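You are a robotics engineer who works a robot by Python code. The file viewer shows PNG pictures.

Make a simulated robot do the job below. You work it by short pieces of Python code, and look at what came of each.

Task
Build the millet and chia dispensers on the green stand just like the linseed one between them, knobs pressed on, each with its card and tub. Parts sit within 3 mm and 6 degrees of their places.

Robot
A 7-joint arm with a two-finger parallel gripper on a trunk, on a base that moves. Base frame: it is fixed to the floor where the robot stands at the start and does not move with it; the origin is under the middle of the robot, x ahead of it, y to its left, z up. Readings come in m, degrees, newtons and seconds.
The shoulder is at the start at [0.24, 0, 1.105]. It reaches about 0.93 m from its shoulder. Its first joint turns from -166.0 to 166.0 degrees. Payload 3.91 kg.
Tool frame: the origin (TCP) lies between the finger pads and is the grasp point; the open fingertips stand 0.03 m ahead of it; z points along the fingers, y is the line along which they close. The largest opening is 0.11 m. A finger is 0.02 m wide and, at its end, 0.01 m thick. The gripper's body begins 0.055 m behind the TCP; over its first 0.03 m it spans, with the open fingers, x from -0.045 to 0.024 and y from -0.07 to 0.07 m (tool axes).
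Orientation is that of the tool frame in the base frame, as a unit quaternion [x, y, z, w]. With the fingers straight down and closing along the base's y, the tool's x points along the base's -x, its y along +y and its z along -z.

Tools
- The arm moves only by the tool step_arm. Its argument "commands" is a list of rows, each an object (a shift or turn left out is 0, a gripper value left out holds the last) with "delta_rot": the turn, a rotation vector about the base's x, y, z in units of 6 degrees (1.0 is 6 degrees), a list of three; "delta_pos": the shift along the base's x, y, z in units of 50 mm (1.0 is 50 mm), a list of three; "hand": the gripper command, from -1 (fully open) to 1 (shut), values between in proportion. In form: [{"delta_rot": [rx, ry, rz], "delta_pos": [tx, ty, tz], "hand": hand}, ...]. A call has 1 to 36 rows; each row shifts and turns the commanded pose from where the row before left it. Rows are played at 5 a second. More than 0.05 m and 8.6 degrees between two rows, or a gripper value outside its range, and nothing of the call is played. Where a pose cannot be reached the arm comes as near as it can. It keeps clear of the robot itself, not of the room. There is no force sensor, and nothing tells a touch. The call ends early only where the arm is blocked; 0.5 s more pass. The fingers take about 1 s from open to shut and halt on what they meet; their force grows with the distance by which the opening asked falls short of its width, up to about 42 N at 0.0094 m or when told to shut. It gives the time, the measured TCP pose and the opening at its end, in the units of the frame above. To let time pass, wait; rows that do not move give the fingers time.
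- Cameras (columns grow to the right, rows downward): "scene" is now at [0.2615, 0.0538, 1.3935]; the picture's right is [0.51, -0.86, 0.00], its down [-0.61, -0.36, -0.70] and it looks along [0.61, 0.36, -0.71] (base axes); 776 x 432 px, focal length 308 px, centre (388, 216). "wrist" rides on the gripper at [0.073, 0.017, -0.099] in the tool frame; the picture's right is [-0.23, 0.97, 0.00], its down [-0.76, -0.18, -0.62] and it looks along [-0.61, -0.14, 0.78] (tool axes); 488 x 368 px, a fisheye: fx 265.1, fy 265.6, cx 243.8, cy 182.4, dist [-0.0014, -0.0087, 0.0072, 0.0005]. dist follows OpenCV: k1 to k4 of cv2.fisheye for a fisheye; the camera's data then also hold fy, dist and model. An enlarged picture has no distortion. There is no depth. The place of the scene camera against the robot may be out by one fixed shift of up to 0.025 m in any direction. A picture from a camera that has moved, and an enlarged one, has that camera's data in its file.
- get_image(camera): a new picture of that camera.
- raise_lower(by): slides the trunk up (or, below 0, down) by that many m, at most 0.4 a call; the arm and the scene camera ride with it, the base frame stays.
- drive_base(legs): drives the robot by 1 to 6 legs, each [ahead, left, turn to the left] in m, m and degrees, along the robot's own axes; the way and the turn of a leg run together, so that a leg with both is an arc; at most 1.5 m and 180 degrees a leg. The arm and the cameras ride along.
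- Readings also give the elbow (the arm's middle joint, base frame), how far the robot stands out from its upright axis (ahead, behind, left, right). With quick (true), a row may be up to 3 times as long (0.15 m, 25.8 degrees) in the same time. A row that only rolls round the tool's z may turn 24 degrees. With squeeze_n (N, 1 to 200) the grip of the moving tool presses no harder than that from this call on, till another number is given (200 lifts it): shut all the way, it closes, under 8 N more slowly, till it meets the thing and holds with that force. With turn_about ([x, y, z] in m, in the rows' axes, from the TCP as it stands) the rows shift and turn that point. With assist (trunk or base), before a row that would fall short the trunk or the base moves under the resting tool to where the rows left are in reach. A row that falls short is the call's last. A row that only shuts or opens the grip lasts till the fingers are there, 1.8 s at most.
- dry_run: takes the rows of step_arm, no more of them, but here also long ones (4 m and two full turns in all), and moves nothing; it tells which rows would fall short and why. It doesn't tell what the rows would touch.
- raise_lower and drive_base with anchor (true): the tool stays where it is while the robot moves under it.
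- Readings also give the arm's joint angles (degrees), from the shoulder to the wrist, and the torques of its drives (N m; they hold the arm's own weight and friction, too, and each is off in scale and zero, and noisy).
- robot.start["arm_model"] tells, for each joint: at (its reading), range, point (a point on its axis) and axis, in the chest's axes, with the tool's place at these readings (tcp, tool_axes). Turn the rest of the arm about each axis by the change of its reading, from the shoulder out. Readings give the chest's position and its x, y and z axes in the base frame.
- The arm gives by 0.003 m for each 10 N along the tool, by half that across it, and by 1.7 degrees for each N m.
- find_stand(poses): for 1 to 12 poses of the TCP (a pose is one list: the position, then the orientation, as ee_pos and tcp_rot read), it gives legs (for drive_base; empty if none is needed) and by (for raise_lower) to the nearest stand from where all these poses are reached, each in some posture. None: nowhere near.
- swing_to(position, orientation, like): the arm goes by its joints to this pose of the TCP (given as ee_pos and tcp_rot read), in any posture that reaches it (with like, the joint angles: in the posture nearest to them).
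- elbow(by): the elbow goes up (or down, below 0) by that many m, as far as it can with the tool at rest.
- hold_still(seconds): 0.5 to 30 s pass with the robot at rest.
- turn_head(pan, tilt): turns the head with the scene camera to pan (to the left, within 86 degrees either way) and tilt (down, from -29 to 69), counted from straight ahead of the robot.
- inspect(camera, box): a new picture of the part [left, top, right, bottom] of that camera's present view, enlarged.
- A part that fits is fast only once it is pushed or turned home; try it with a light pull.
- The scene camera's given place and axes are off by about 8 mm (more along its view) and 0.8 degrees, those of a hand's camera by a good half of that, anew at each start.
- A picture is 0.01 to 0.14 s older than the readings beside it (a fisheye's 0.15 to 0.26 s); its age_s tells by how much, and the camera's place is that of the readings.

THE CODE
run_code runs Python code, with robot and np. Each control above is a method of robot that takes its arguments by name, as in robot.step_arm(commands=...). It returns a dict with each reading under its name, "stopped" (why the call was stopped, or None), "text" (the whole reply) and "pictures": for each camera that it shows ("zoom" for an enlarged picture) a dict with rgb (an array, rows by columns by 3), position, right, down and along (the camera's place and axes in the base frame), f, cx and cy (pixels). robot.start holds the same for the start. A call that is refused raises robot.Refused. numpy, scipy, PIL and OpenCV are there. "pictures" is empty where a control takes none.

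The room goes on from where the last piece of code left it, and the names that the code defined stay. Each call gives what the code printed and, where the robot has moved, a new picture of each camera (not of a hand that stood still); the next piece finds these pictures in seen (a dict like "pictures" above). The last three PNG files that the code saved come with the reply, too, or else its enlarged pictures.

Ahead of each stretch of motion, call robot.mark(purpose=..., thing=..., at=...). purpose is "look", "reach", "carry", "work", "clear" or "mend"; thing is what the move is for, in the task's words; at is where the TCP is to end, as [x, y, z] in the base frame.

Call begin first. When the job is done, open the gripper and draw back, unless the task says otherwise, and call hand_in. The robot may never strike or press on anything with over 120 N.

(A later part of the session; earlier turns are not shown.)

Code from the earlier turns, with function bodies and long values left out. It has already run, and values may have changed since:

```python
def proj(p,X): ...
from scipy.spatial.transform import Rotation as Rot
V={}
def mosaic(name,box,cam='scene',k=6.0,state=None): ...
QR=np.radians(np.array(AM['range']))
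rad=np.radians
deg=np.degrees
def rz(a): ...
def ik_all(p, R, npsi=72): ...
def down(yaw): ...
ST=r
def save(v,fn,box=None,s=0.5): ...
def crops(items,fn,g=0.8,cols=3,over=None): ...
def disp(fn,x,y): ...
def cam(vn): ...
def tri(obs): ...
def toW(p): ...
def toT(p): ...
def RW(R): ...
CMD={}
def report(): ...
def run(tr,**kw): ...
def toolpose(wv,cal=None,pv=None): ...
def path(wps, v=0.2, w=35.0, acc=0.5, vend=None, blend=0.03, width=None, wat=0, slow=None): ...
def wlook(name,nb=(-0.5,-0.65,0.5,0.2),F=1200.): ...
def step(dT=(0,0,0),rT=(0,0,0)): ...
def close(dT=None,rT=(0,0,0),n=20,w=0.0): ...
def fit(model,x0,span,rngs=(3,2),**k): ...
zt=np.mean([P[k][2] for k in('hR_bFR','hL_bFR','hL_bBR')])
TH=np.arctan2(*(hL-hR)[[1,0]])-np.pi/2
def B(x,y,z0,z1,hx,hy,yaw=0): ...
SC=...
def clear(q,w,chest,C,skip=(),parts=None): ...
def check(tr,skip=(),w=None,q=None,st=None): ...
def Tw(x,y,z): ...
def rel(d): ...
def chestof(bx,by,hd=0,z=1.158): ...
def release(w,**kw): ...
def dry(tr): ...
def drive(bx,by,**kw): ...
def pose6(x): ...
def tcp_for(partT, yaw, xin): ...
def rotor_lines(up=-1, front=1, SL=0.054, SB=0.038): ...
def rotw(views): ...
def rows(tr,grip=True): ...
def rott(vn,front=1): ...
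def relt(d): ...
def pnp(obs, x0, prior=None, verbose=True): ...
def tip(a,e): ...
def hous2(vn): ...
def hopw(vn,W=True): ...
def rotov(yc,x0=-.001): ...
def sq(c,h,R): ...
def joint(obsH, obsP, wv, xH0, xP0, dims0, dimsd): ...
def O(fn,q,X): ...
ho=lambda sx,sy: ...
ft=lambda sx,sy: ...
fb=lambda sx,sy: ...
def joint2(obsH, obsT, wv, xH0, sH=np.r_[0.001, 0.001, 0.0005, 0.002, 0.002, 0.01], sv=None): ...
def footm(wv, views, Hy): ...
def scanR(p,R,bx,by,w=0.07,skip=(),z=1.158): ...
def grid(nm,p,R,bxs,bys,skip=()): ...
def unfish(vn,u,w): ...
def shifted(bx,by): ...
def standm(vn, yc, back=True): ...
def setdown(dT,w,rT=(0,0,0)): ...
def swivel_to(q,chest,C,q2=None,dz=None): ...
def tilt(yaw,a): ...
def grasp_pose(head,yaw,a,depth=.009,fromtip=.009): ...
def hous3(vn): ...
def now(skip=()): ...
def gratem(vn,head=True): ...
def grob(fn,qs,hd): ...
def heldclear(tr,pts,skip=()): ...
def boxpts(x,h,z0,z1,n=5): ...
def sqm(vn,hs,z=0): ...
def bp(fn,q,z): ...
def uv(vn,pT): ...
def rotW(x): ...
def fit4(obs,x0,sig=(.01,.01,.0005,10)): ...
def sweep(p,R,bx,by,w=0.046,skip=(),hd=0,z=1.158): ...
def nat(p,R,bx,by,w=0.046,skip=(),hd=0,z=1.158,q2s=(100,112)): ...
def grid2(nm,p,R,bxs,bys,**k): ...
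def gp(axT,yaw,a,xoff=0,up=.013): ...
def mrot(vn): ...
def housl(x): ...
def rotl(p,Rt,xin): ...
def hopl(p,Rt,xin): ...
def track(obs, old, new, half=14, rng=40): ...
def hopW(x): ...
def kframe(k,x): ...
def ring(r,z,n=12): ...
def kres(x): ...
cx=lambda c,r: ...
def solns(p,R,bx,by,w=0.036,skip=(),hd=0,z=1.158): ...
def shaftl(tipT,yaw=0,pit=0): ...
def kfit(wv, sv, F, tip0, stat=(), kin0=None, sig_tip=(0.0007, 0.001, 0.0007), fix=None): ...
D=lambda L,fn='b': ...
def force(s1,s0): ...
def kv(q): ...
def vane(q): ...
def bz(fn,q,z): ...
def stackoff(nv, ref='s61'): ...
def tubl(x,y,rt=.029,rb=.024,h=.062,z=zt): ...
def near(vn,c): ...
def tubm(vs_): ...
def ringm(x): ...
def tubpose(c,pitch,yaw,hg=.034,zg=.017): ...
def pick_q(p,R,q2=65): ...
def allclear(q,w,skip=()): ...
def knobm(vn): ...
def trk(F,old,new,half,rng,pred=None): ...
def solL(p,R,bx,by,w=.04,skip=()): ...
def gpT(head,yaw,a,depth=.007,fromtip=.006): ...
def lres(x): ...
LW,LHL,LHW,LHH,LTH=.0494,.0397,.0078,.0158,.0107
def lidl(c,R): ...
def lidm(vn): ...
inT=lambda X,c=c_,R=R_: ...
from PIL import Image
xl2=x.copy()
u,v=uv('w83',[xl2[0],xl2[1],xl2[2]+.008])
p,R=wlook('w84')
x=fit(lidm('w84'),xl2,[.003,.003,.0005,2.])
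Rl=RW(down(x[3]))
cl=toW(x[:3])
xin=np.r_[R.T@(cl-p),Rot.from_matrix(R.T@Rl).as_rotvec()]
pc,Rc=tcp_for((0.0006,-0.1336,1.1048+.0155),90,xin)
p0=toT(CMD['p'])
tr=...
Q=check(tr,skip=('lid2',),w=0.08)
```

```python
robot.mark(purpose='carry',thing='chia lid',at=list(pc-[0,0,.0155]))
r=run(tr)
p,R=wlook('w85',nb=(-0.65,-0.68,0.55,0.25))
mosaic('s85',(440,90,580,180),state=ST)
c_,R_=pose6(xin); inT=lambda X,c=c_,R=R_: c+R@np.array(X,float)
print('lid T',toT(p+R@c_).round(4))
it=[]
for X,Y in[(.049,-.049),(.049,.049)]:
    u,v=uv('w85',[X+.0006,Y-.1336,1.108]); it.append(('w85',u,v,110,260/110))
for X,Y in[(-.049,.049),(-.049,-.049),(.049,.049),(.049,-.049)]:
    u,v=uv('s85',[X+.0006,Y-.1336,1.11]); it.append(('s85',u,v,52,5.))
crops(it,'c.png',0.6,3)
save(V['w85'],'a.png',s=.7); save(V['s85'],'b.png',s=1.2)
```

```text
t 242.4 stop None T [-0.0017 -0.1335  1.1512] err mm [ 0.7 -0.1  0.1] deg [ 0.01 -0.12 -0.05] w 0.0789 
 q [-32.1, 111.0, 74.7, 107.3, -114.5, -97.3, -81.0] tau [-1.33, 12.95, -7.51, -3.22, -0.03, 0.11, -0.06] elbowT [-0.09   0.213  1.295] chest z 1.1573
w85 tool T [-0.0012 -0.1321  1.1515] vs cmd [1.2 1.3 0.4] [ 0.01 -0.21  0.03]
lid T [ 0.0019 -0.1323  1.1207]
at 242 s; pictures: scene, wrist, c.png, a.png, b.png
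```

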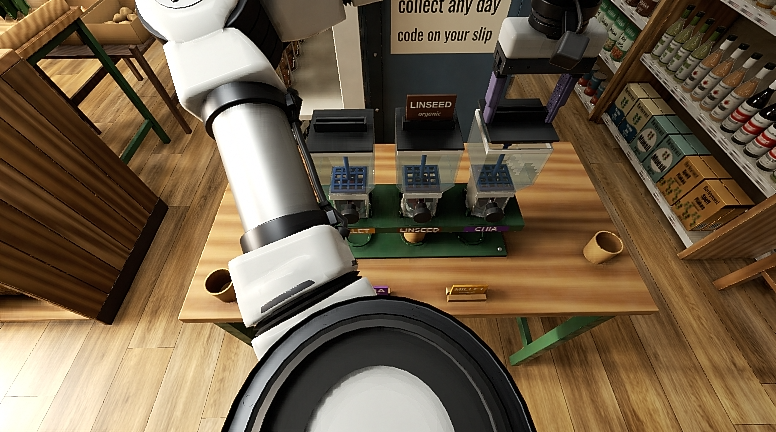

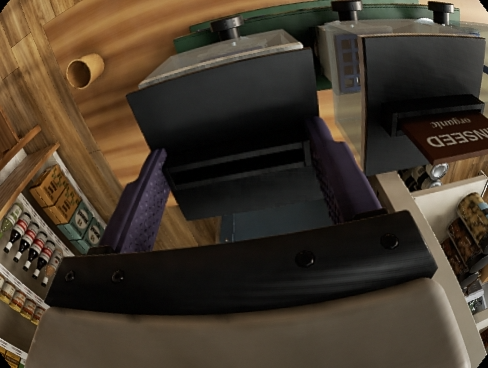

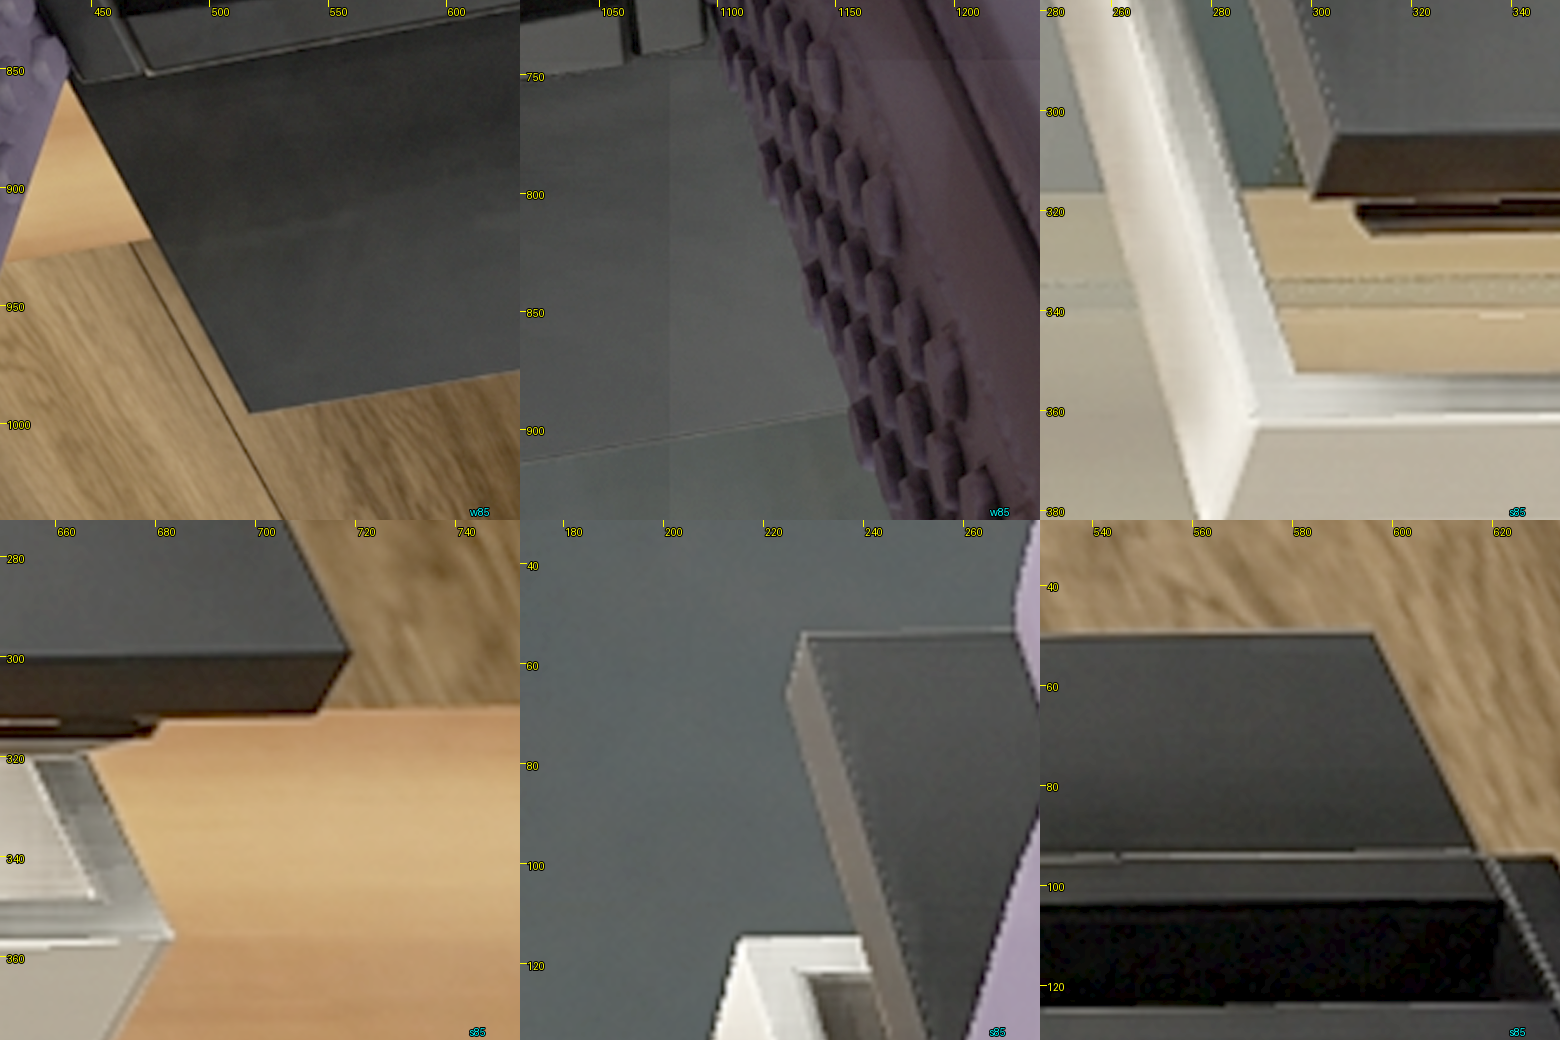

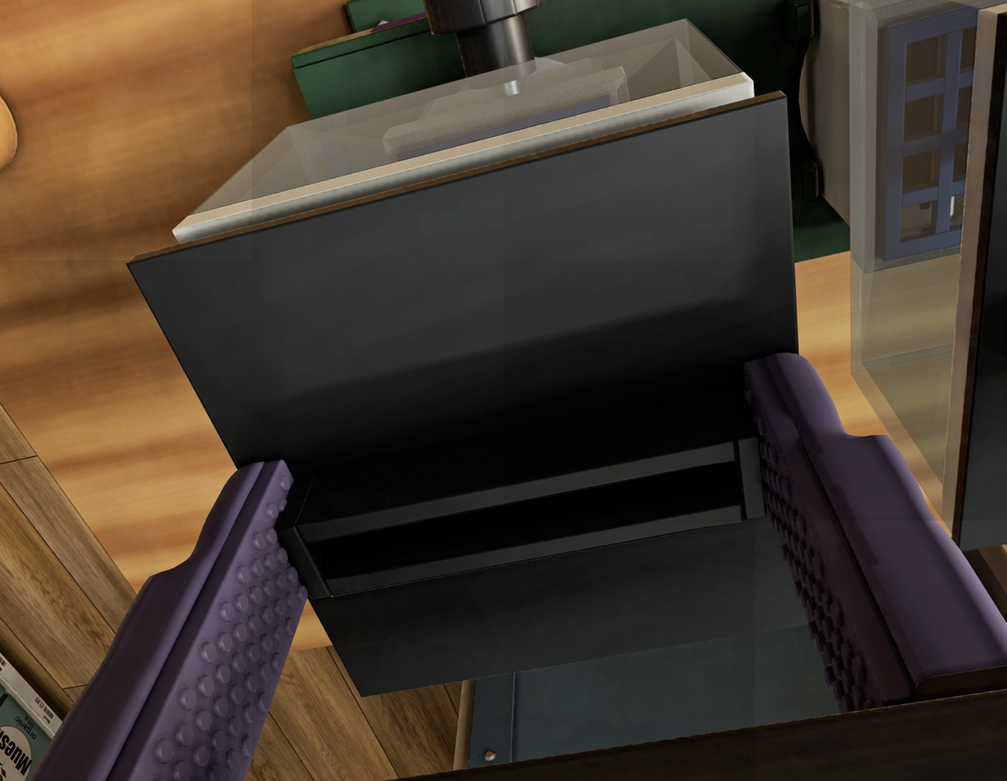

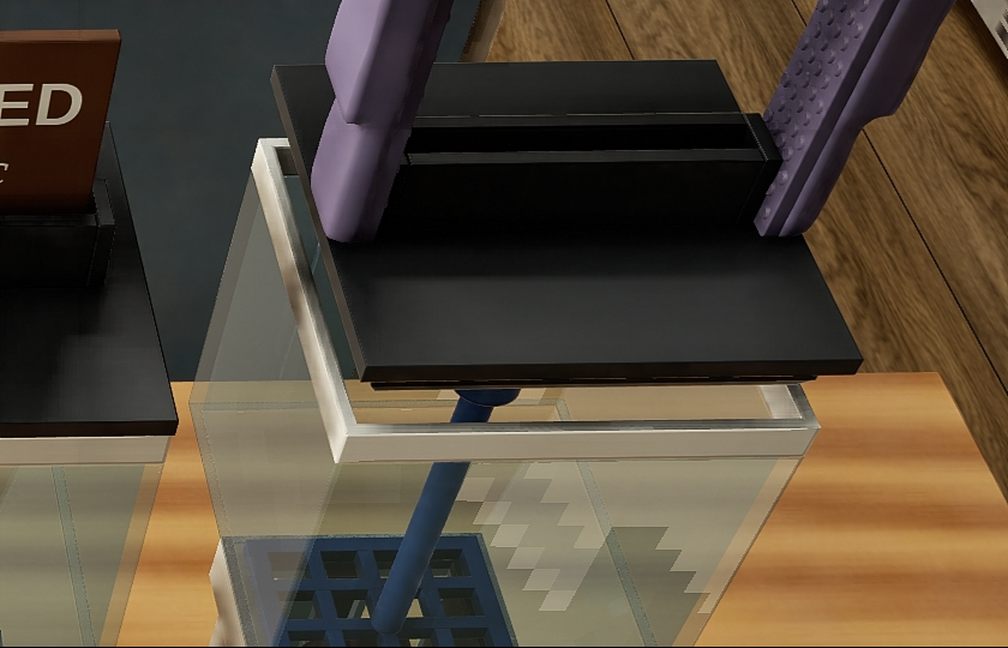

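```python
it=[]
for X,Y in[(-.049,-.049),(-.049,.049)]:
    u,v=uv('w85',[X+.0006,Y-.1336,1.11]); it.append(('w85',u,v,110,260/110))
crops(it,'d.png',0.6,3)
```

```text
at 242 s; pictures: d.png
```

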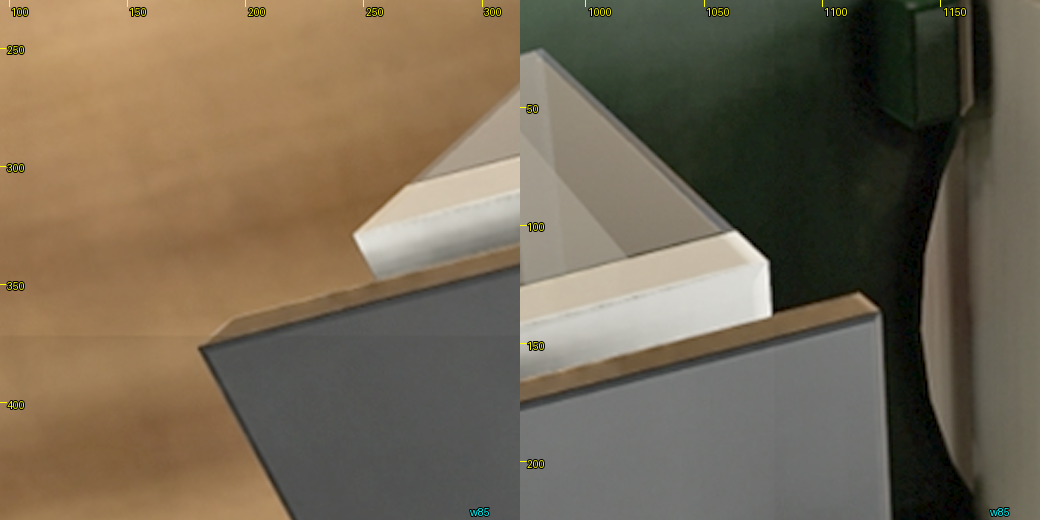

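```python
obsH=[O('d',(353,234),[.049,-.049,0]),O('d',(769,261),[.049,.049,0]),O('c',(1254,421),[.049,.049,0]),O('c',(175,937),[.049,-.049,0]),O('c',(738,936),[-.049,.049,0])]
obsT=[O('d',(198,346),inT([LW,LW,0])),O('d',(881,313),inT([-LW,LW,0])),O('c',(250,413),inT([LW,-LW,0])),O('c',(1336,135),inT([-LW,LW,0])),O('c',(353,652),inT([LW,LW,0])),O('c',(803,632),inT([-LW,-LW,0])),O('c',(1373,633),inT([LW,-LW,0]))]
x=joint2(obsH,obsT,'w85',np.r_[0.0006,-.1336,1.100,0,0,0],sv='s85')
p,R=toolpose('w85'); print('lid T',toT(p+R@c_).round(4), deg(Rot.from_matrix(R@R_@RW(down(90)).T).as_rotvec()@rz(TH)).round(2))
```

```text
H [ 0.0004 -0.1335  1.1003] [ 0.01 -0.01  0.02] pv [-1.7 -0.7 -1.5] [-0.05  0.03 -0.  ] 
 res [ 0.1  0.1 -0.4 -0.2 -0.9 -0.7  0.   0.1  0.4  0.5  1.2  2.5 -3.2  3.3 -0.3 -0.2  0.6 -0.3 -0.2 -0.2  0.7  0.5 -0.7 -0.1]
lid T [ 0.0001 -0.1331  1.1191] [-0.04 -0.18  0.03]
at 242 s; pictures: none, as the robot has not moved
```

```python
s0=ST
tr=[step((0.0001,-0.0002,-0.0045)),step((0.0001,-0.0002,-0.0095)),step((0.0001,-0.0002,-0.0130))]
r=run(tr); print(force(ST,s0))
r=robot.inspect(camera='scene',box=[462,90,572,165])
Image.fromarray(r['pictures']['zoom']['rgb']).save('a.png')
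```

```text
t 243.4 stop None T [-0.0029 -0.1335  1.1373] err mm [-0.6  0.1 -0.8] deg [ 0.01 -0.12 -0.04] w 0.0789 
 q [-32.2, 110.0, 75.7, 108.5, -113.3, -96.3, -81.5] tau [-1.62, 12.94, -7.65, -2.87, -0.07, 0.1, 0.03] elbowT [-0.087  0.215  1.287] chest z 1.1572
[-0.3  0.2  0.1]
at 243 s; pictures: scene, wrist, a.png
```

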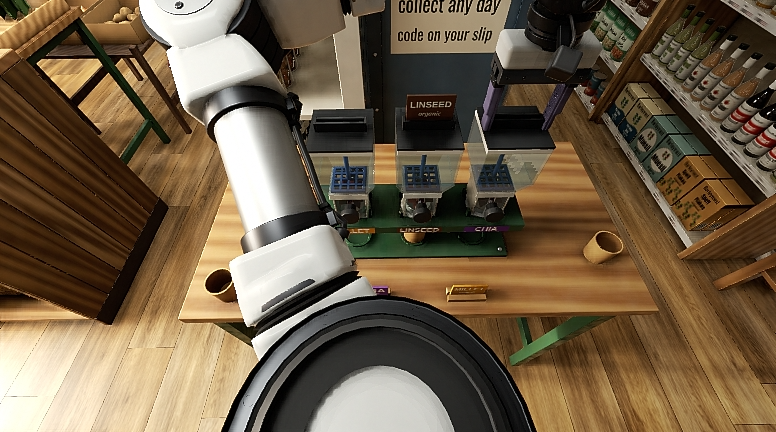

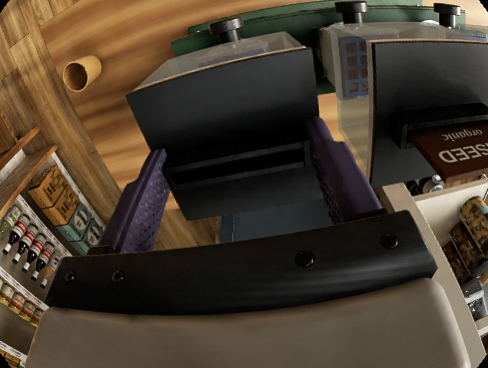

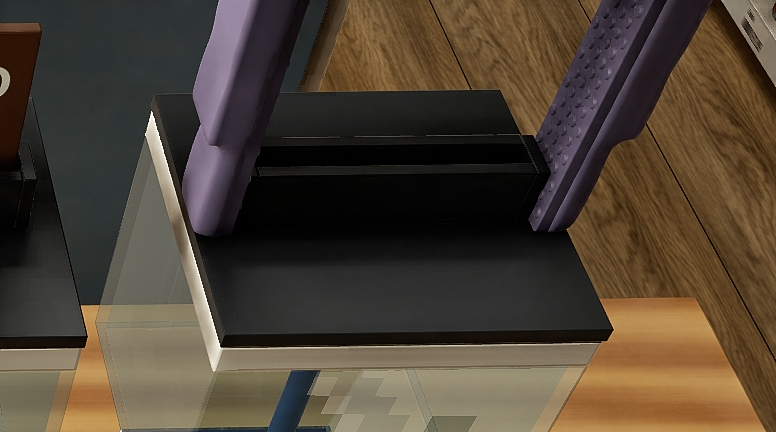

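```python
robot.mark(purpose='clear',thing='chia lid',at=list(CMD['p']))
r=release(0.097); report()
r=robot.inspect(camera='scene',box=[462,90,572,165])
Image.fromarray(r['pictures']['zoom']['rgb']).save('a.png')
SC.pop('lid2'); SC['lidC']=B(0,-.134,1.10,1.105,.0494,.0494); SC['lidCh']=B(0,-.134,1.105,1.121,.008,.04)
for k in ['cardC','cardM','holdC','holdM','tubL','tubR','linC']: print(k,SC[k][0].round(4),SC[k][1].round(4),deg(np.arctan2(SC[k][2][1,0],SC[k][2][0,0])))
print(deg(QR))
```

```text
t 244.1 stop None T [-0.003  -0.1335  1.1372] err mm [-0.7  0.1 -0.9] deg [ 0.01 -0.12 -0.05] w 0.0973 
 q [-32.2, 110.0, 75.7, 108.5, -113.3, -96.3, -81.5] tau [-1.04, 13.44, -7.56, -3.26, -0.07, 0.02, 0.02] elbowT [-0.087  0.215  1.287] chest z 1.1572
cardC [-0.147  0.101  0.806] [0.004 0.036 0.026] 0.0
cardM [-0.147 -0.099  0.806] [0.004 0.036 0.026] 0.0
holdC [-0.147   0.101   0.7878] [0.015  0.042  0.0092] 0.0
holdM [-0.147  -0.099   0.7878] [0.015  0.042  0.0092] 0.0
tubL [-0.1319  0.4051  0.8076] [0.027 0.027 0.029] 0.0
tubR [-0.0578 -0.4154  0.8076] [0.027 0.027 0.029] 0.0
linC [0.003 0.    1.135] [0.008 0.04  0.028] 0.0
[[-164.  164.]
 [ -66.  124.]
 [-147.  147.]
 [   2.  147.]
 [-164.  164.]
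 [-115.  115.]
 [-172.  172.]]
at 244 s; pictures: scene, wrist, a.png
```

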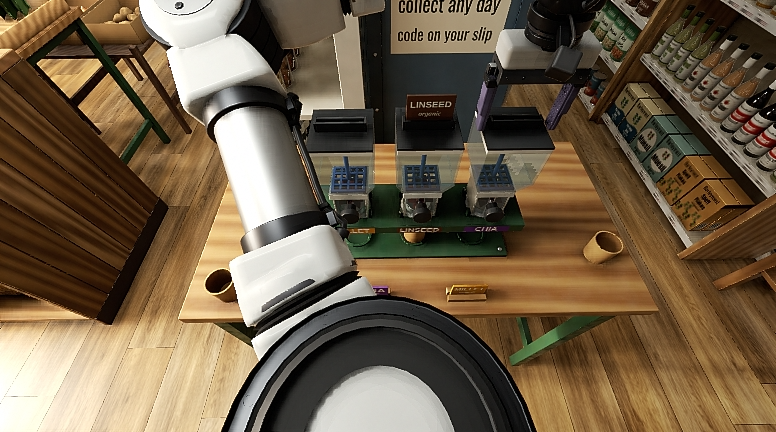

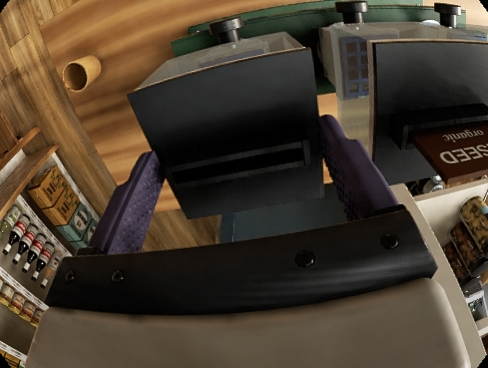

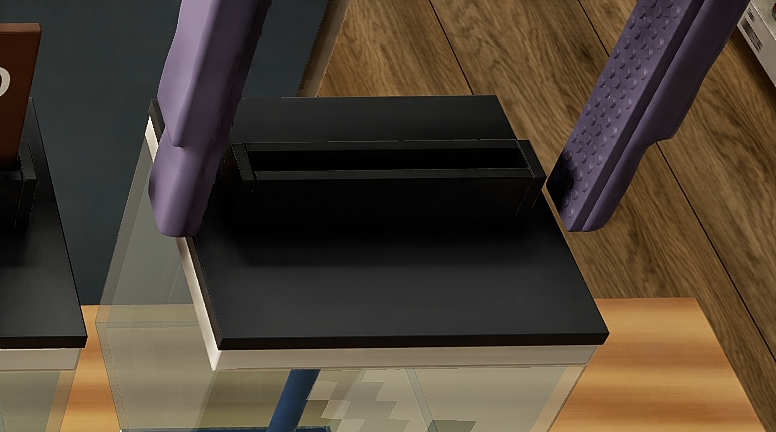

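```python
for bx,by in[(-0.85,-0.04),(-0.80,-0.04),(-0.85,0.03)]:
  for yaw in(90,-90):
    print(bx,by,yaw)
    for nm,p in[('cardM',(-.147,-.099,.843)),('lidM',(0,.135,1.20)),('cardC',(-.147,.101,.843)),('lidC',(0,-.134,1.20))]:
        o=solL(p,down(yaw),bx,by,w=.025,skip=('cardM','cardC','holdC','holdM'))
        print('  ',nm,len(o),o[len(o)//2] if o else None,o[-1] if o else None)
```

```text
-0.85 -0.04 90
   cardM 13 ([-49, 87, 104, 108, -82, -78, -152], 0.045, 0.014) ([-31, 118, 135, 108, -112, -42, -147], 0.045, 0.014)
   lidM 5 ([-45, 113, 89, 50, -107, -105, -99], 0.156, 0.123) ([-44, 119, 103, 50, -120, -100, -96], 0.156, 0.123)
   cardC 13 ([-71, 89, 105, 104, -85, -76, -126], 0.045, 0.013) ([-52, 119, 138, 104, -118, -41, -118], 0.045, 0.013)
   lidC 4 ([-25, 115, 89, 58, -111, -103, -127], 0.156, 0.112) ([-25, 118, 96, 58, -117, -100, -126], 0.156, 0.112)
-0.85 -0.04 -90
   cardM 13 ([-49, 87, 104, 108, -82, -78, 28], 0.045, 0.014) ([-31, 118, 135, 108, -112, -42, 33], 0.045, 0.014)
   lidM 5 ([-45, 113, 89, 50, -107, -105, 81], 0.156, 0.112) ([-44, 119, 103, 50, -120, -100, 84], 0.156, 0.112)
   cardC 13 ([-71, 89, 105, 104, -85, -76, 54], 0.045, 0.014) ([-52, 119, 138, 104, -118, -41, 62], 0.045, 0.014)
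   lidC 4 ([-25, 115, 89, 58, -111, -103, 53], 0.156, 0.122) ([-25, 118, 96, 58, -117, -100, 54], 0.156, 0.122)
-0.8 -0.04 90
   cardM 12 ([-51, 93, 109, 118, -83, -72, -159], 0.045, 0.014) ([-34, 120, 134, 118, -105, -40, -156], 0.045, 0.014)
   lidM 3 ([-56, 113, 83, 67, -109, -105, -107], 0.156, 0.123) ([-56, 117, 89, 67, -115, -101, -105], 0.156, 0.123)
   cardC 12 ([-77, 89, 106, 114, -83, -75, -129], 0.045, 0.013) ([-62, 117, 131, 114, -105, -44, -127], 0.045, 0.013)
   lidC 4 ([-33, 116, 85, 74, -114, -102, -136], 0.156, 0.112) ([-34, 121, 91, 74, -120, -97, -134], 0.156, 0.112)
-0.8 -0.04 -90
   cardM 12 ([-51, 93, 109, 118, -83, -72, 21], 0.045, 0.014) ([-34, 120, 134, 118, -105, -40, 24], 0.045, 0.014)
   lidM 3 ([-56, 113, 83, 67, -109, -105, 73], 0.156, 0.112) ([-56, 117, 89, 67, -115, -101, 75], 0.156, 0.112)
   cardC 12 ([-77, 89, 106, 114, -83, -75, 51], 0.045, 0.014) ([-62, 117, 131, 114, -105, -44, 53], 0.045, 0.014)
   lidC 4 ([-33, 116, 85, 74, -114, -102, 44], 0.156, 0.122) ([-34, 121, 91, 74, -120, -97, 46], 0.156, 0.122)
-0.85 0.03 90
   cardM 13 ([-39, 89, 106, 106, -85, -75, -159], 0.045, 0.014) ([-19, 120, 139, 106, -118, -40, -151], 0.045, 0.014)
   lidM 4 ([-43, 115, 90, 57, -112, -103, -108], 0.156, 0.123) ([-42, 119, 97, 57, -118, -100, -107], 0.156, 0.123)
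   cardC 12 ([-63, 92, 108, 108, -86, -72, -136], 0.045, 0.013) ([-47, 118, 135, 108, -112, -43, -131], 0.045, 0.013)
   lidC 5 ([-15, 113, 88, 53, -107, -105, -132], 0.156, 0.112) ([-15, 120, 101, 53, -120, -99, -129], 0.156, 0.112)
-0.85 0.03 -90
   cardM 13 ([-39, 89, 106, 106, -85, -75, 21], 0.045, 0.014) ([-19, 120, 139, 106, -118, -40, 29], 0.045, 0.014)
   lidM 4 ([-43, 115, 90, 57, -112, -103, 72], 0.156, 0.112) ([-42, 119, 97, 57, -118, -100, 73], 0.156, 0.112)
   cardC 12 ([-63, 92, 108, 108, -86, -72, 44], 0.045, 0.014) ([-47, 118, 135, 108, -112, -43, 49], 0.045, 0.014)
   lidC 5 ([-15, 113, 88, 53, -107, -105, 48], 0.156, 0.122) ([-15, 120, 101, 53, -120, -99, 51], 0.156, 0.122)
at 244 s; pictures: none, as the robot has not moved
```

```python
def solA(p,R,bx,by,w=.066,skip=(),z=1.158,n=48):
    chest,C=chestof(bx,by,-1.5,z); out=[]
    for q,e in ik_all(C.T@(Tw(*p)-chest),C.T@RW(R),n):
        if np.minimum(q-QR[:,0],QR[:,1]-q).min()<rad(3) or q[1]<rad(10) or q[3]<rad(20): continue
        c=clear(q,w,chest,C,skip); out.append((deg(q).round(0).astype(int).tolist(),toT(chest+C@e).round(2).tolist(),c['arm'][0],c['hand'][0]))
    out.sort(key=lambda o:o[1][1]); return out
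sk=('cardM','cardC','tubL','tubR')
for nm,c,yw in[('pickR',(-.0578,-.4154,zt),-25),('chia',(0,-.135,.7985),0),('pickL',(-.1319,.4051,zt),35),('millet',(0,.135,.7985),5)]:
    p,R=tubpose(c,14,yw); print(nm,p.round(3))
    o=solA(p,R,-.85,-.04,skip=sk,n=24)
    for k in o: print('   ',k)
```

```text
1, 0.01)
    ([80, 83, -129, 95, 150, 47, 129], [-0.53, -0.39, 1.09], 0.031, 0.01)
    ([86, 74, -120, 95, -31, -41, -65], [-0.56, -0.39, 1.04], 0.031, 0.01)
    ([86, 74, -120, 95, 149, 41, 115], [-0.56, -0.39, 1.04], 0.031, 0.01)
    ([91, 64, -112, 95, -29, -36, -81], [-0.59, -0.36, 0.99], 0.031, 0.01)
    ([91, 64, -112, 95, 151, 36, 99], [-0.59, -0.36, 0.99], 0.031, 0.01)
    ([95, 53, -103, 95, -24, -31, -99], [-0.61, -0.33, 0.94], 0.031, 0.01)
    ([95, 53, -103, 95, 156, 31, 81], [-0.61, -0.33, 0.94], 0.031, 0.01)
    ([97, 42, -95, 95, -15, -27, -121], [-0.61, -0.29, 0.89], 0.031, 0.01)
    ([97, 31, -85, 95, -2, -25, -145], [-0.6, -0.24, 0.85], 0.031, 0.01)
    ([67, 11, -35, 95, 21, -29, 166], [-0.55, -0.13, 0.81], 0.031, 0.01)
    ([67, 11, -35, 95, -159, 29, -14], [-0.55, -0.13, 0.81], 0.031, 0.01)
    ([8, 11, 33, 95, 27, -34, 147], [-0.52, -0.08, 0.81], 0.031, 0.01)
    ([8, 11, 33, 95, -153, 34, -33], [-0.52, -0.08, 0.81], 0.031, 0.01)
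    ([0, 91, 138, 95, 7, -69, 44], [-0.25, -0.08, 1.13], 0.031, 0.01)
    ([-18, 20, 68, 95, 30, -39, 130], [-0.47, -0.04, 0.82], 0.031, 0.01)
    ([-18, 20, 68, 95, -150, 39, -50], [-0.47, -0.04, 0.82], 0.031, 0.01)
    ([-7, 82, 128, 95, 13, -67, 56], [-0.25, -0.04, 1.09], 0.031, 0.01)
    ([-24, 31, 84, 95, 31, -45, 116], [-0.42, -0.01, 0.85], 0.031, 0.01)
    ([-24, 31, 84, 95, -149, 45, -64], [-0.42, -0.01, 0.85], 0.031, 0.01)
    ([-13, 73, 119, 95, 18, -64, 67], [-0.27, -0.01, 1.04], 0.031, 0.01)
    ([-25, 42, 94, 95, 29, -50, 103], [-0.38, 0.01, 0.89], 0.031, 0.01)
    ([-25, 42, 94, 95, -151, 50, -77], [-0.38, 0.01, 0.89], 0.031, 0.01)
    ([-18, 63, 111, 95, 23, -60, 79], [-0.3, 0.01, 0.98], 0.031, 0.01)
    ([-18, 63, 111, 95, -157, 60, -101], [-0.3, 0.01, 0.98], 0.031, 0.01)
    ([-22, 53, 103, 95, 27, -56, 91], [-0.33, 0.02, 0.93], 0.031, 0.01)
    ([-22, 53, 103, 95, -153, 56, -89], [-0.33, 0.02, 0.93], 0.031, 0.01)
chia [-0.016 -0.135  0.837]
    ([60, 85, -129, 107, -29, -52, -56], [-0.41, -0.35, 1.1], 0.032, 0.017)
    ([60, 85, -129, 107, 151, 52, 124], [-0.41, -0.35, 1.1], 0.032, 0.017)
    ([67, 75, -121, 107, -29, -46, -70], [-0.45, -0.35, 1.05], 0.032, 0.017)
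    ([67, 75, -121, 107, 151, 46, 110], [-0.45, -0.35, 1.05], 0.032, 0.017)
    ([73, 64, -115, 107, -27, -41, -85], [-0.49, -0.34, 0.99], 0.032, 0.017)
    ([73, 64, -115, 107, 153, 41, 95], [-0.49, -0.34, 0.99], 0.032, 0.017)
    ([51, 94, -138, 107, -27, -58, -43], [-0.37, -0.32, 1.15], 0.032, 0.017)
    ([51, 94, -138, 107, 153, 58, 137], [-0.37, -0.32, 1.15], 0.032, 0.017)
    ([78, 53, -108, 107, -22, -36, -103], [-0.52, -0.32, 0.93], 0.032, 0.017)
    ([78, 53, -108, 107, 158, 36, 77], [-0.52, -0.32, 0.93], 0.032, 0.017)
    ([82, 42, -102, 107, -13, -32, -124], [-0.55, -0.27, 0.88], 0.032, 0.017)
    ([85, 30, -96, 107, -3, -30, -147], [-0.56, -0.22, 0.84], 0.032, 0.017)
    ([-64, 19, 89, 107, 28, -44, 132], [-0.52, 0.04, 0.82], 0.032, 0.017)
    ([-64, 19, 89, 107, -152, 44, -48], [-0.52, 0.04, 0.82], 0.032, 0.017)
    ([-28, 95, 139, 107, 7, -75, 43], [-0.28, 0.09, 1.16], 0.032, 0.017)
    ([-63, 31, 97, 107, 29, -50, 118], [-0.49, 0.1, 0.85], 0.032, 0.017)
    ([-63, 31, 97, 107, -151, 50, -62], [-0.49, 0.1, 0.85], 0.032, 0.017)
    ([-59, 43, 103, 107, 28, -55, 104], [-0.45, 0.14, 0.89], 0.032, 0.017)
    ([-59, 43, 103, 107, -152, 55, -76], [-0.45, 0.14, 0.89], 0.032, 0.017)
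    ([-36, 86, 130, 107, 13, -73, 55], [-0.3, 0.14, 1.11], 0.032, 0.017)
    ([-55, 55, 109, 107, 26, -61, 92], [-0.41, 0.16, 0.94], 0.032, 0.017)
    ([-55, 55, 109, 107, -154, 61, -88], [-0.41, 0.16, 0.94], 0.032, 0.017)
    ([-43, 76, 122, 107, 18, -70, 67], [-0.33, 0.16, 1.05], 0.032, 0.017)
    ([-50, 66, 115, 107, 23, -66, 80], [-0.37, 0.17, 1.0], 0.032, 0.017)
    ([-50, 66, 115, 107, -157, 66, -100], [-0.37, 0.17, 1.0], 0.032, 0.017)
pickL [-0.145  0.396  0.817]
    ([13, 47, -100, 96, -28, -53, -98], [-0.35, -0.08, 0.91], 0.051, 0.014)
    ([13, 47, -100, 96, 152, 53, 82], [-0.35, -0.08, 0.91], 0.051, 0.015)
    ([9, 57, -108, 96, -25, -58, -86], [-0.31, -0.07, 0.96], 0.051, 0.014)
    ([9, 57, -108, 96, 155, 58, 94], [-0.31, -0.07, 0.96], 0.051, 0.015)
    ([14, 36, -91, 96, -30, -47, -110], [-0.4, -0.07, 0.86], 0.051, 0.014)
    ([14, 36, -91, 96, 150, 47, 70], [-0.4, -0.07, 0.86], 0.051, 0.015)
    ([5, 68, -115, 96, -21, -62, -74], [-0.28, -0.05, 1.01], 0.051, 0.014)
    ([5, 68, -115, 96, 159, 62, 106], [-0.28, -0.05, 1.01], 0.051, 0.015)
    ([12, 24, -79, 96, -30, -42, -124], [-0.45, -0.05, 0.83], 0.051, 0.014)
    ([12, 24, -79, 96, 150, 42, 56], [-0.45, -0.05, 0.83], 0.051, 0.015)
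    ([-1, 78, -124, 96, -16, -66, -62], [-0.26, -0.02, 1.06], 0.051, 0.014)
    ([-1, 14, -57, 96, -28, -36, -140], [-0.5, -0.02, 0.81], 0.051, 0.014)
    ([-1, 14, -57, 96, 152, 36, 40], [-0.5, -0.02, 0.81], 0.051, 0.015)
    ([-8, 86, -133, 96, -11, -69, -50], [-0.26, 0.02, 1.11], 0.051, 0.014)
    ([-16, 94, -143, 96, -5, -70, -38], [-0.27, 0.07, 1.15], 0.051, 0.014)
    ([-111, 26, 81, 96, -2, -26, 156], [-0.63, 0.12, 0.84], 0.051, 0.014)
    ([-112, 37, 92, 96, 11, -27, 130], [-0.65, 0.17, 0.87], 0.051, 0.014)
    ([-110, 48, 101, 96, 21, -30, 108], [-0.66, 0.21, 0.91], 0.051, 0.015)
    ([-110, 48, 101, 96, -159, 30, -72], [-0.66, 0.21, 0.91], 0.051, 0.014)
    ([-107, 59, 109, 96, 27, -34, 88], [-0.66, 0.25, 0.96], 0.051, 0.015)
    ([-107, 59, 109, 96, -153, 34, -92], [-0.66, 0.25, 0.96], 0.051, 0.014)
    ([-102, 69, 117, 96, 30, -40, 72], [-0.64, 0.29, 1.02], 0.051, 0.015)
    ([-102, 69, 117, 96, -150, 40, -108], [-0.64, 0.29, 1.02], 0.051, 0.014)
    ([-96, 79, 125, 96, 31, -46, 58], [-0.61, 0.3, 1.07], 0.051, 0.015)
    ([-96, 79, 125, 96, -149, 46, -122], [-0.61, 0.3, 1.07], 0.051, 0.014)
    ([-89, 88, 134, 96, 29, -51, 45], [-0.57, 0.31, 1.12], 0.051, 0.015)
    ([-89, 88, 134, 96, -151, 51, -135], [-0.57, 0.31, 1.12], 0.051, 0.014)
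millet [-0.016  0.134  0.837]
    ([37, 60, -110, 102, -23, -66, -85], [-0.35, -0.21, 0.97], 0.032, 0.015)
    ([37, 60, -110, 102, 157, 66, 95], [-0.35, -0.21, 0.97], 0.032, 0.015)
    ([32, 71, -117, 102, -18, -70, -73], [-0.31, -0.2, 1.03], 0.032, 0.015)
    ([41, 49, -102, 102, -27, -61, -97], [-0.39, -0.2, 0.92], 0.032, 0.015)
    ([41, 49, -102, 102, 153, 61, 83], [-0.39, -0.2, 0.92], 0.032, 0.015)
    ([25, 81, -125, 102, -12, -73, -61], [-0.28, -0.18, 1.08], 0.032, 0.015)
    ([43, 37, -95, 102, -30, -55, -109], [-0.43, -0.17, 0.87], 0.032, 0.015)
    ([43, 37, -95, 102, 150, 55, 71], [-0.43, -0.17, 0.87], 0.032, 0.015)
    ([18, 90, -134, 102, -6, -75, -49], [-0.26, -0.14, 1.13], 0.032, 0.015)
    ([43, 26, -85, 102, -32, -49, -122], [-0.47, -0.13, 0.84], 0.032, 0.015)
    ([43, 26, -85, 102, 148, 49, 58], [-0.47, -0.13, 0.84], 0.032, 0.015)
    ([9, 98, -144, 102, 0, -76, -37], [-0.25, -0.09, 1.18], 0.032, 0.015)
    ([36, 14, -69, 102, -32, -43, -135], [-0.51, -0.08, 0.81], 0.032, 0.015)
    ([36, 14, -69, 102, 148, 43, 45], [-0.51, -0.08, 0.81], 0.032, 0.015)
    ([-81, 13, 65, 102, 157, 32, 11], [-0.56, 0.04, 0.81], 0.032, 0.015)
    ([-91, 24, 84, 102, -14, -28, 169], [-0.57, 0.1, 0.83], 0.032, 0.015)
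    ([-91, 36, 94, 102, -1, -27, 143], [-0.57, 0.16, 0.87], 0.032, 0.015)
    ([-89, 48, 101, 102, 13, -28, 118], [-0.56, 0.21, 0.91], 0.032, 0.015)
    ([-58, 97, 142, 102, 30, -55, 34], [-0.39, 0.24, 1.17], 0.032, 0.015)
    ([-58, 97, 142, 102, -150, 55, -146], [-0.39, 0.24, 1.17], 0.032, 0.015)
    ([-85, 59, 109, 102, 23, -32, 96], [-0.54, 0.25, 0.96], 0.032, 0.015)
    ([-85, 59, 109, 102, -157, 32, -84], [-0.54, 0.25, 0.96], 0.032, 0.015)
    ([-80, 70, 116, 102, 29, -37, 77], [-0.51, 0.27, 1.02], 0.032, 0.015)
    ([-80, 70, 116, 102, -151, 37, -103], [-0.51, 0.27, 1.02], 0.032, 0.015)
    ([-67, 89, 132, 102, 32, -49, 47], [-0.44, 0.27, 1.13], 0.032, 0.015)
    ([-67, 89, 132, 102, -148, 49, -133], [-0.44, 0.27, 1.13], 0.032, 0.015)
    ([-74, 80, 124, 102, 32, -43, 61], [-0.48, 0.28, 1.08], 0.032, 0.015)
    ([-74, 80, 124, 102, -148, 43, -119], [-0.48, 0.28, 1.08], 0.032, 0.015)
at 244 s; pictures: none, as the robot has not moved
```

```python
robot.mark(purpose='clear',thing='chia lid',at=list(rel((0,0,.04))))
tr=path([(rel((0,0,.04)),None)],v=0.15); r=run(tr)
st,d=shifted(-0.848,-0.04)
robot.mark(purpose='reach',thing='millet card',at=list(Tw(-.147,-.099,.843)))
r=drive(-0.848,-0.04)
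mosaic('s86',(250,60,530,250),state=ST); save(V['s86'],'a.png',s=.9)
```

```text
t 245.2 stop None T [-0.0027 -0.1324  1.1795] err mm [-0.3  1.3  1.4] deg [ 0.01 -0.12 -0.05] w 0.0973 
 q [-32.0, 112.9, 72.3, 104.8, -116.8, -99.7, -80.2] tau [-1.71, 12.52, -7.34, -3.18, 0.01, 0.08, -0.07] elbowT [-0.092  0.212  1.308] chest z 1.1569
base [-0.85   -0.0353 -1.4859]
t 247.3 stop None T [-0.2181 -0.2459  1.1786] err mm [0. 0. 0.] deg [0. 0. 0.] w 0.0973 
 q [-32.0, 112.8, 72.4, 104.8, -116.8, -99.7, -80.1] tau [-1.14, 13.03, -7.34, -3.49, -0.02, 0.09, -0.03] elbowT [-0.312  0.096  1.306] chest z 1.1561
at 247 s; pictures: scene, wrist, a.png
```

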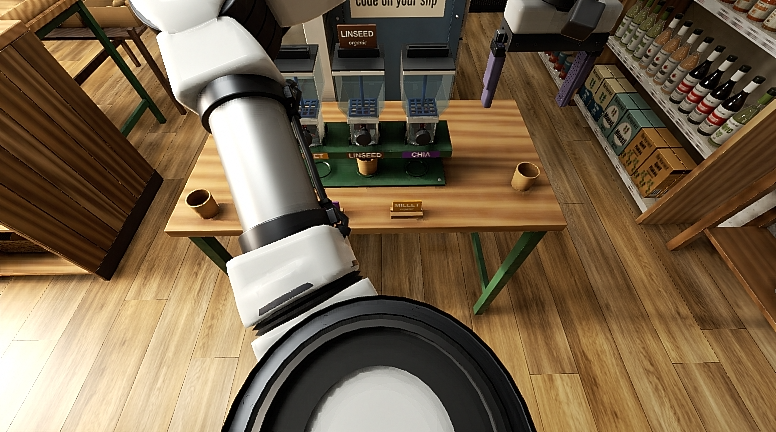

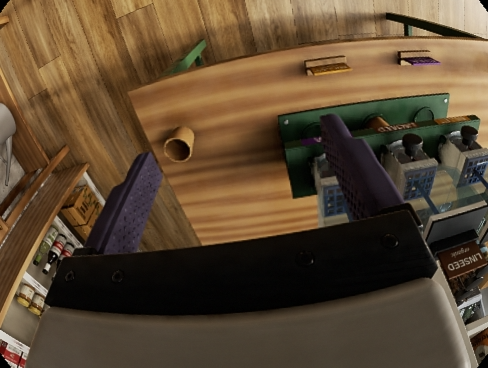

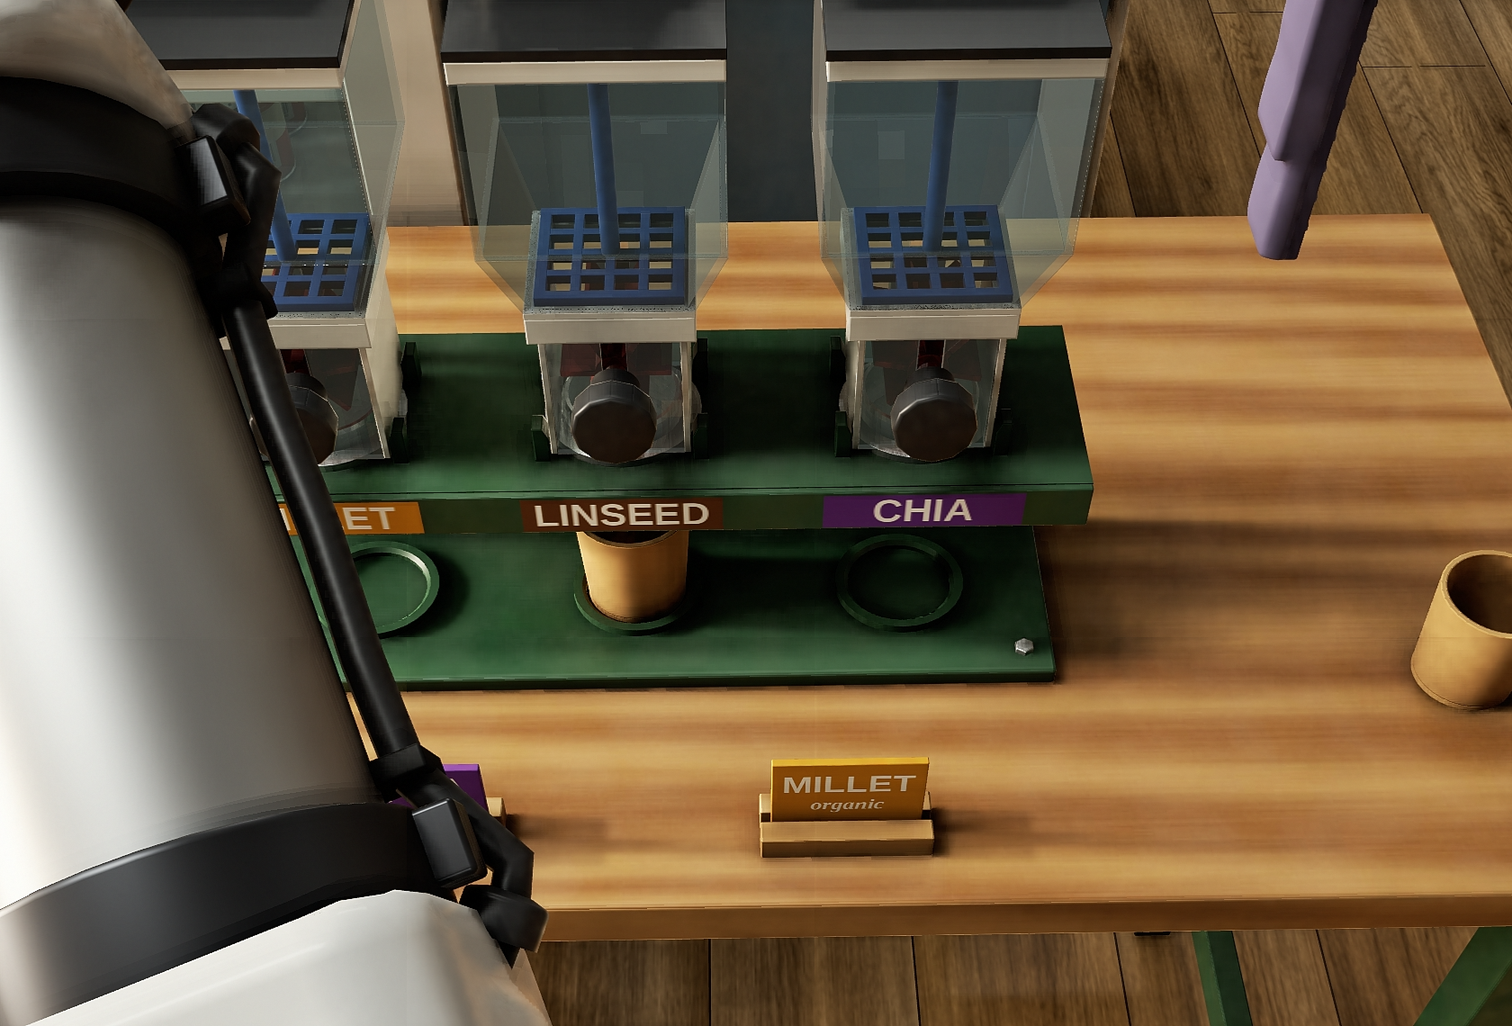

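```python
mosaic('s87',(270,10,470,100),state=ST)
it=[]
for vn,P,h in[('s83',(-.147,-.099,.81),170),('s86',(-.147,-.099,.81),110),('s83',(-.147,.101,.82),150),('s83',(0,0,1.135),190),('s87',(0,0,1.135),130)]:
    u,v=uv(vn,P); it.append((vn,u,v,h,300/h))
crops(it,'a.png',0.7,3)
```

```text
at 247 s; pictures: a.png
```

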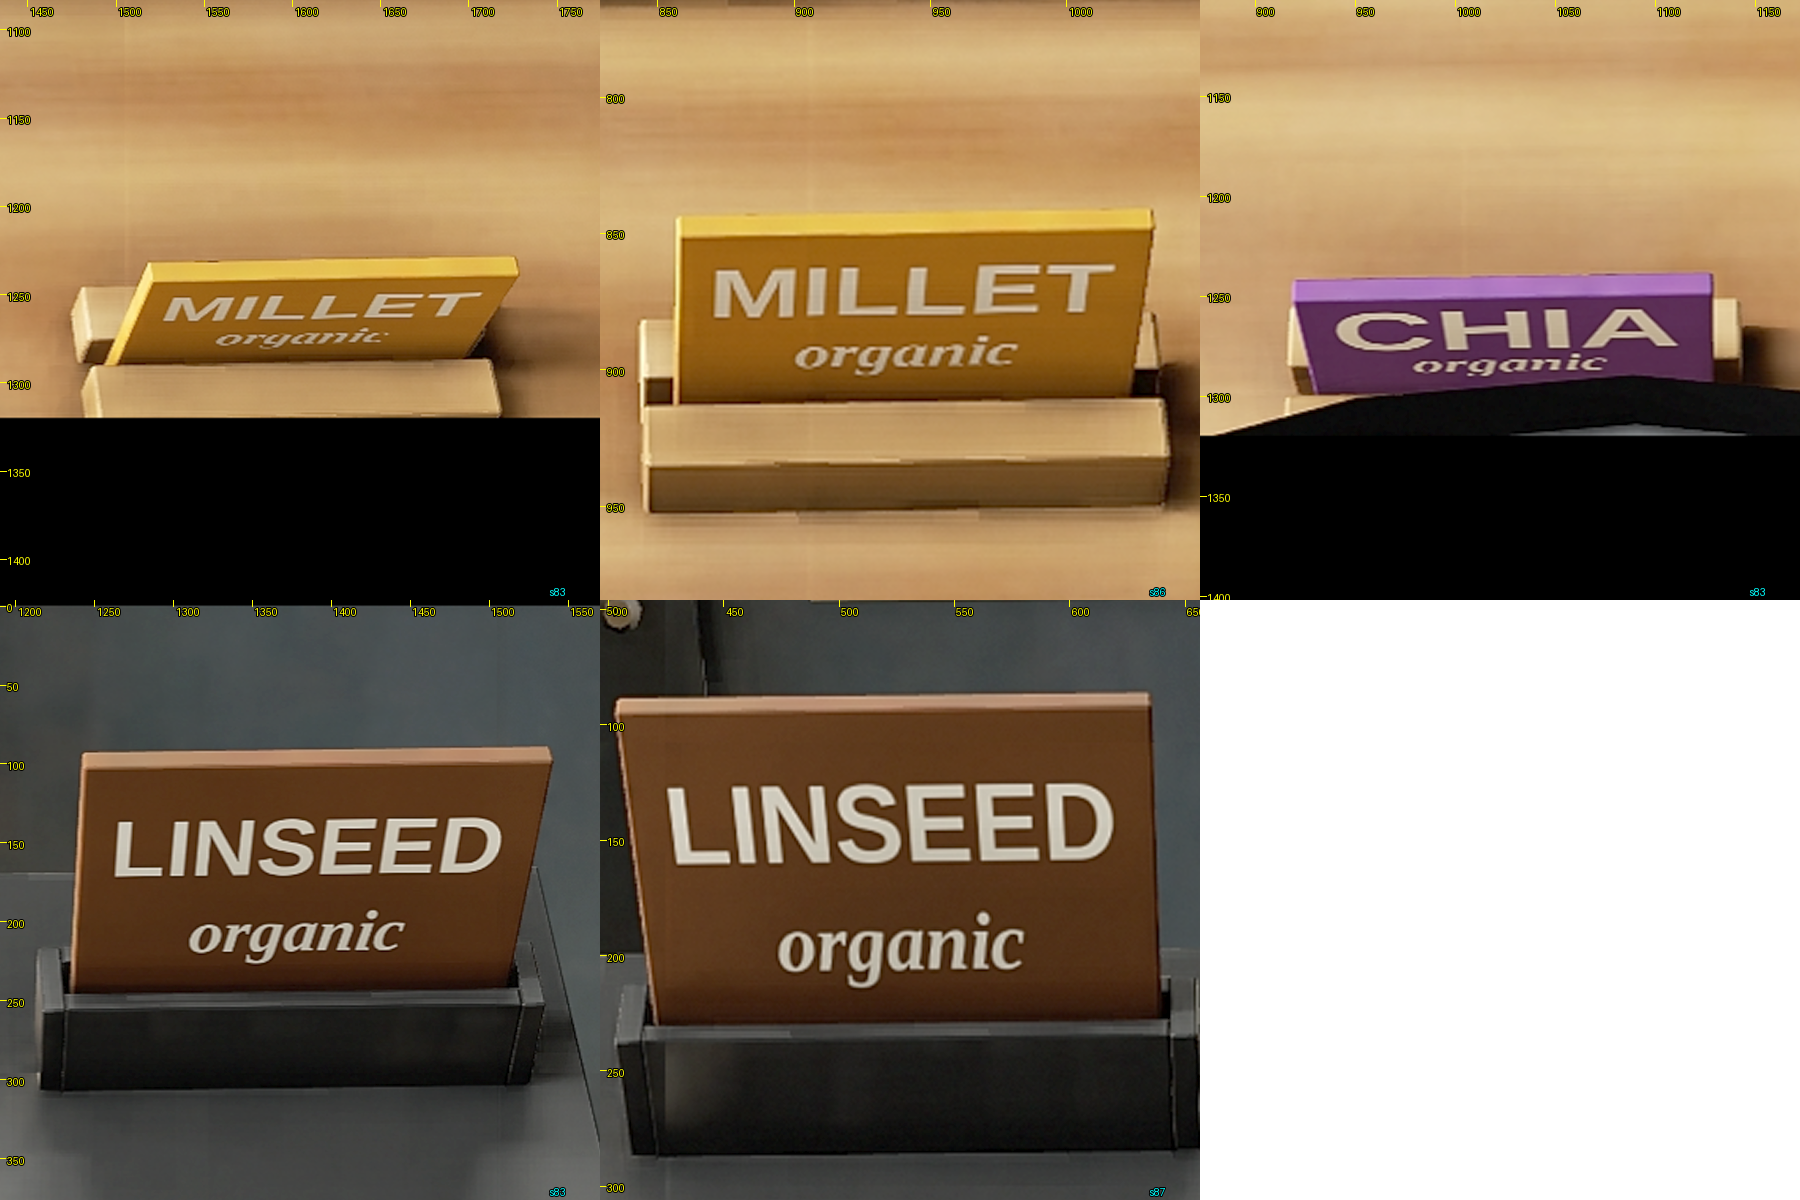

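```python
def T2(a,b,fn='a'):
    X=tri([disp(fn,*a),disp(fn,*b)]); e=[np.round(proj(cam(disp(fn,*q)[0]),X)[0]-disp(fn,*q)[1],1).tolist() for q in(a,b)]; print(toT(X).round(4),e); return toT(X)
print('millet card'); T2((149,263),(677,217)); T2((516,257),(1152,209)); T2((152,281),(679,238)); T2((519,274),(1155,229))
print('holder'); T2((97,367),(645,405)); T2((492,359),(1164,397))
print('linseed card'); T2((83,753),(617,699)); T2((549,746),(1149,692)); T2((84,769),(617,715)); T2((552,763),(1151,710))
print('lin holder'); T2((42,1011),(617,1044)); T2((41,1089),(634,1154))
print('chia',bz('a',(1294,280),.8335),bz('a',(1711,273),.8335),bz('a',(1295,302),.8335),bz('a',(1713,294),.8335))
```

```text
millet card
[-0.1483 -0.0652  0.8329] [[-0.3, 0.2], [0.3, -0.2]]
[-0.1484 -0.1349  0.8332] [[-0.1, 0.1], [0.1, -0.1]]
[-0.1516 -0.0655  0.8321] [[-0.4, 0.3], [0.3, -0.2]]
[-0.1514 -0.1351  0.8321] [[-0.0, 0.0], [0.0, -0.0]]
holder
[-0.1539 -0.0607  0.7938] [[-0.6, 0.4], [0.5, -0.4]]
[-0.153  -0.1399  0.7924] [[-0.1, 0.1], [0.1, -0.1]]
linseed card
[0.002  0.035  1.1596] [[-0.2, 0.3], [0.2, -0.2]]
[ 0.002  -0.0346  1.1599] [[-0.3, 0.4], [0.2, -0.4]]
[-0.0007  0.0349  1.1588] [[-0.1, 0.1], [0.1, -0.1]]
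[-0.0008 -0.0348  1.1589] [[-0.3, 0.4], [0.2, -0.3]]
lin holder
[-0.006   0.0399  1.1193] [[-0.0, 0.0], [0.0, -0.0]]
[-0.0068  0.0395  1.1045] [[0.1, -0.1], [-0.1, 0.1]]
chia [-0.1483, 0.1346] [-0.1483, 0.0652] [-0.1522, 0.1342] [-0.152, 0.0649]
at 247 s; pictures: none, as the robot has not moved
```

```python
SC['cardM']=B(-.150,-.100,.7786,.833,.002,.035); SC['cardC']=B(-.150,.100,.7786,.833,.002,.035)
SC['holdM']=B(-.150,-.100,.7786,.794,.016,.040); SC['holdC']=B(-.150,.100,.7786,.794,.016,.040)
CH=0.0545; CW=.035; CT=.0016
tr=path([(Tw(-.19,-.14,1.0),RW(down(-70))),(Tw(-.156,-.100,.905),RW(down(-90))),(Tw(-.151,-.100,.875),RW(down(-90)))],v=0.22,w=40,blend=0.03,width=0.024,wat=0.1,slow=(0.015,0.06))
Q=check(tr,skip=('cardM',)); dry(tr)
chest=np.array(ST['chest position']); C=np.array(ST['chest axes']).T
print([allclear(q,t[2],skip=('cardM',))[0] for q,t in zip(Q,tr)])
```

```text
16 rows; clear {'finger': (0.051, 'finger', 'holdM', 15), 'hand': (0.017, 'body', 'knobC', 15), 'arm': (0.058, 'wrist', 'hopC', 15)} 
 q end [-50.  83.  96. 110. -81. -87.  28.] limit margin [114.  12.  51.  30.  48.  15.  94.]
['every row is in reach']
[(162, 'finger', 'lidC'), (152, 'finger', 'lidC'), (151, 'finger', 'lidC'), (141, 'body', 'lidC'), (124, 'body', 'lidC'), (108, 'body', 'lidC'), (94, 'body', 'lidC'), (84, 'body', 'hopC'), (77, 'body', 'lidC'), (71, 'body', 'lidC'), (61, 'body', 'hopC'), (49, 'body', 'hopC'), (30, 'body', 'knobC'), (21, 'body', 'knobC'), (19, 'body', 'knobC'), (17, 'body', 'knobC')]
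at 247 s; pictures: scene, wrist
```

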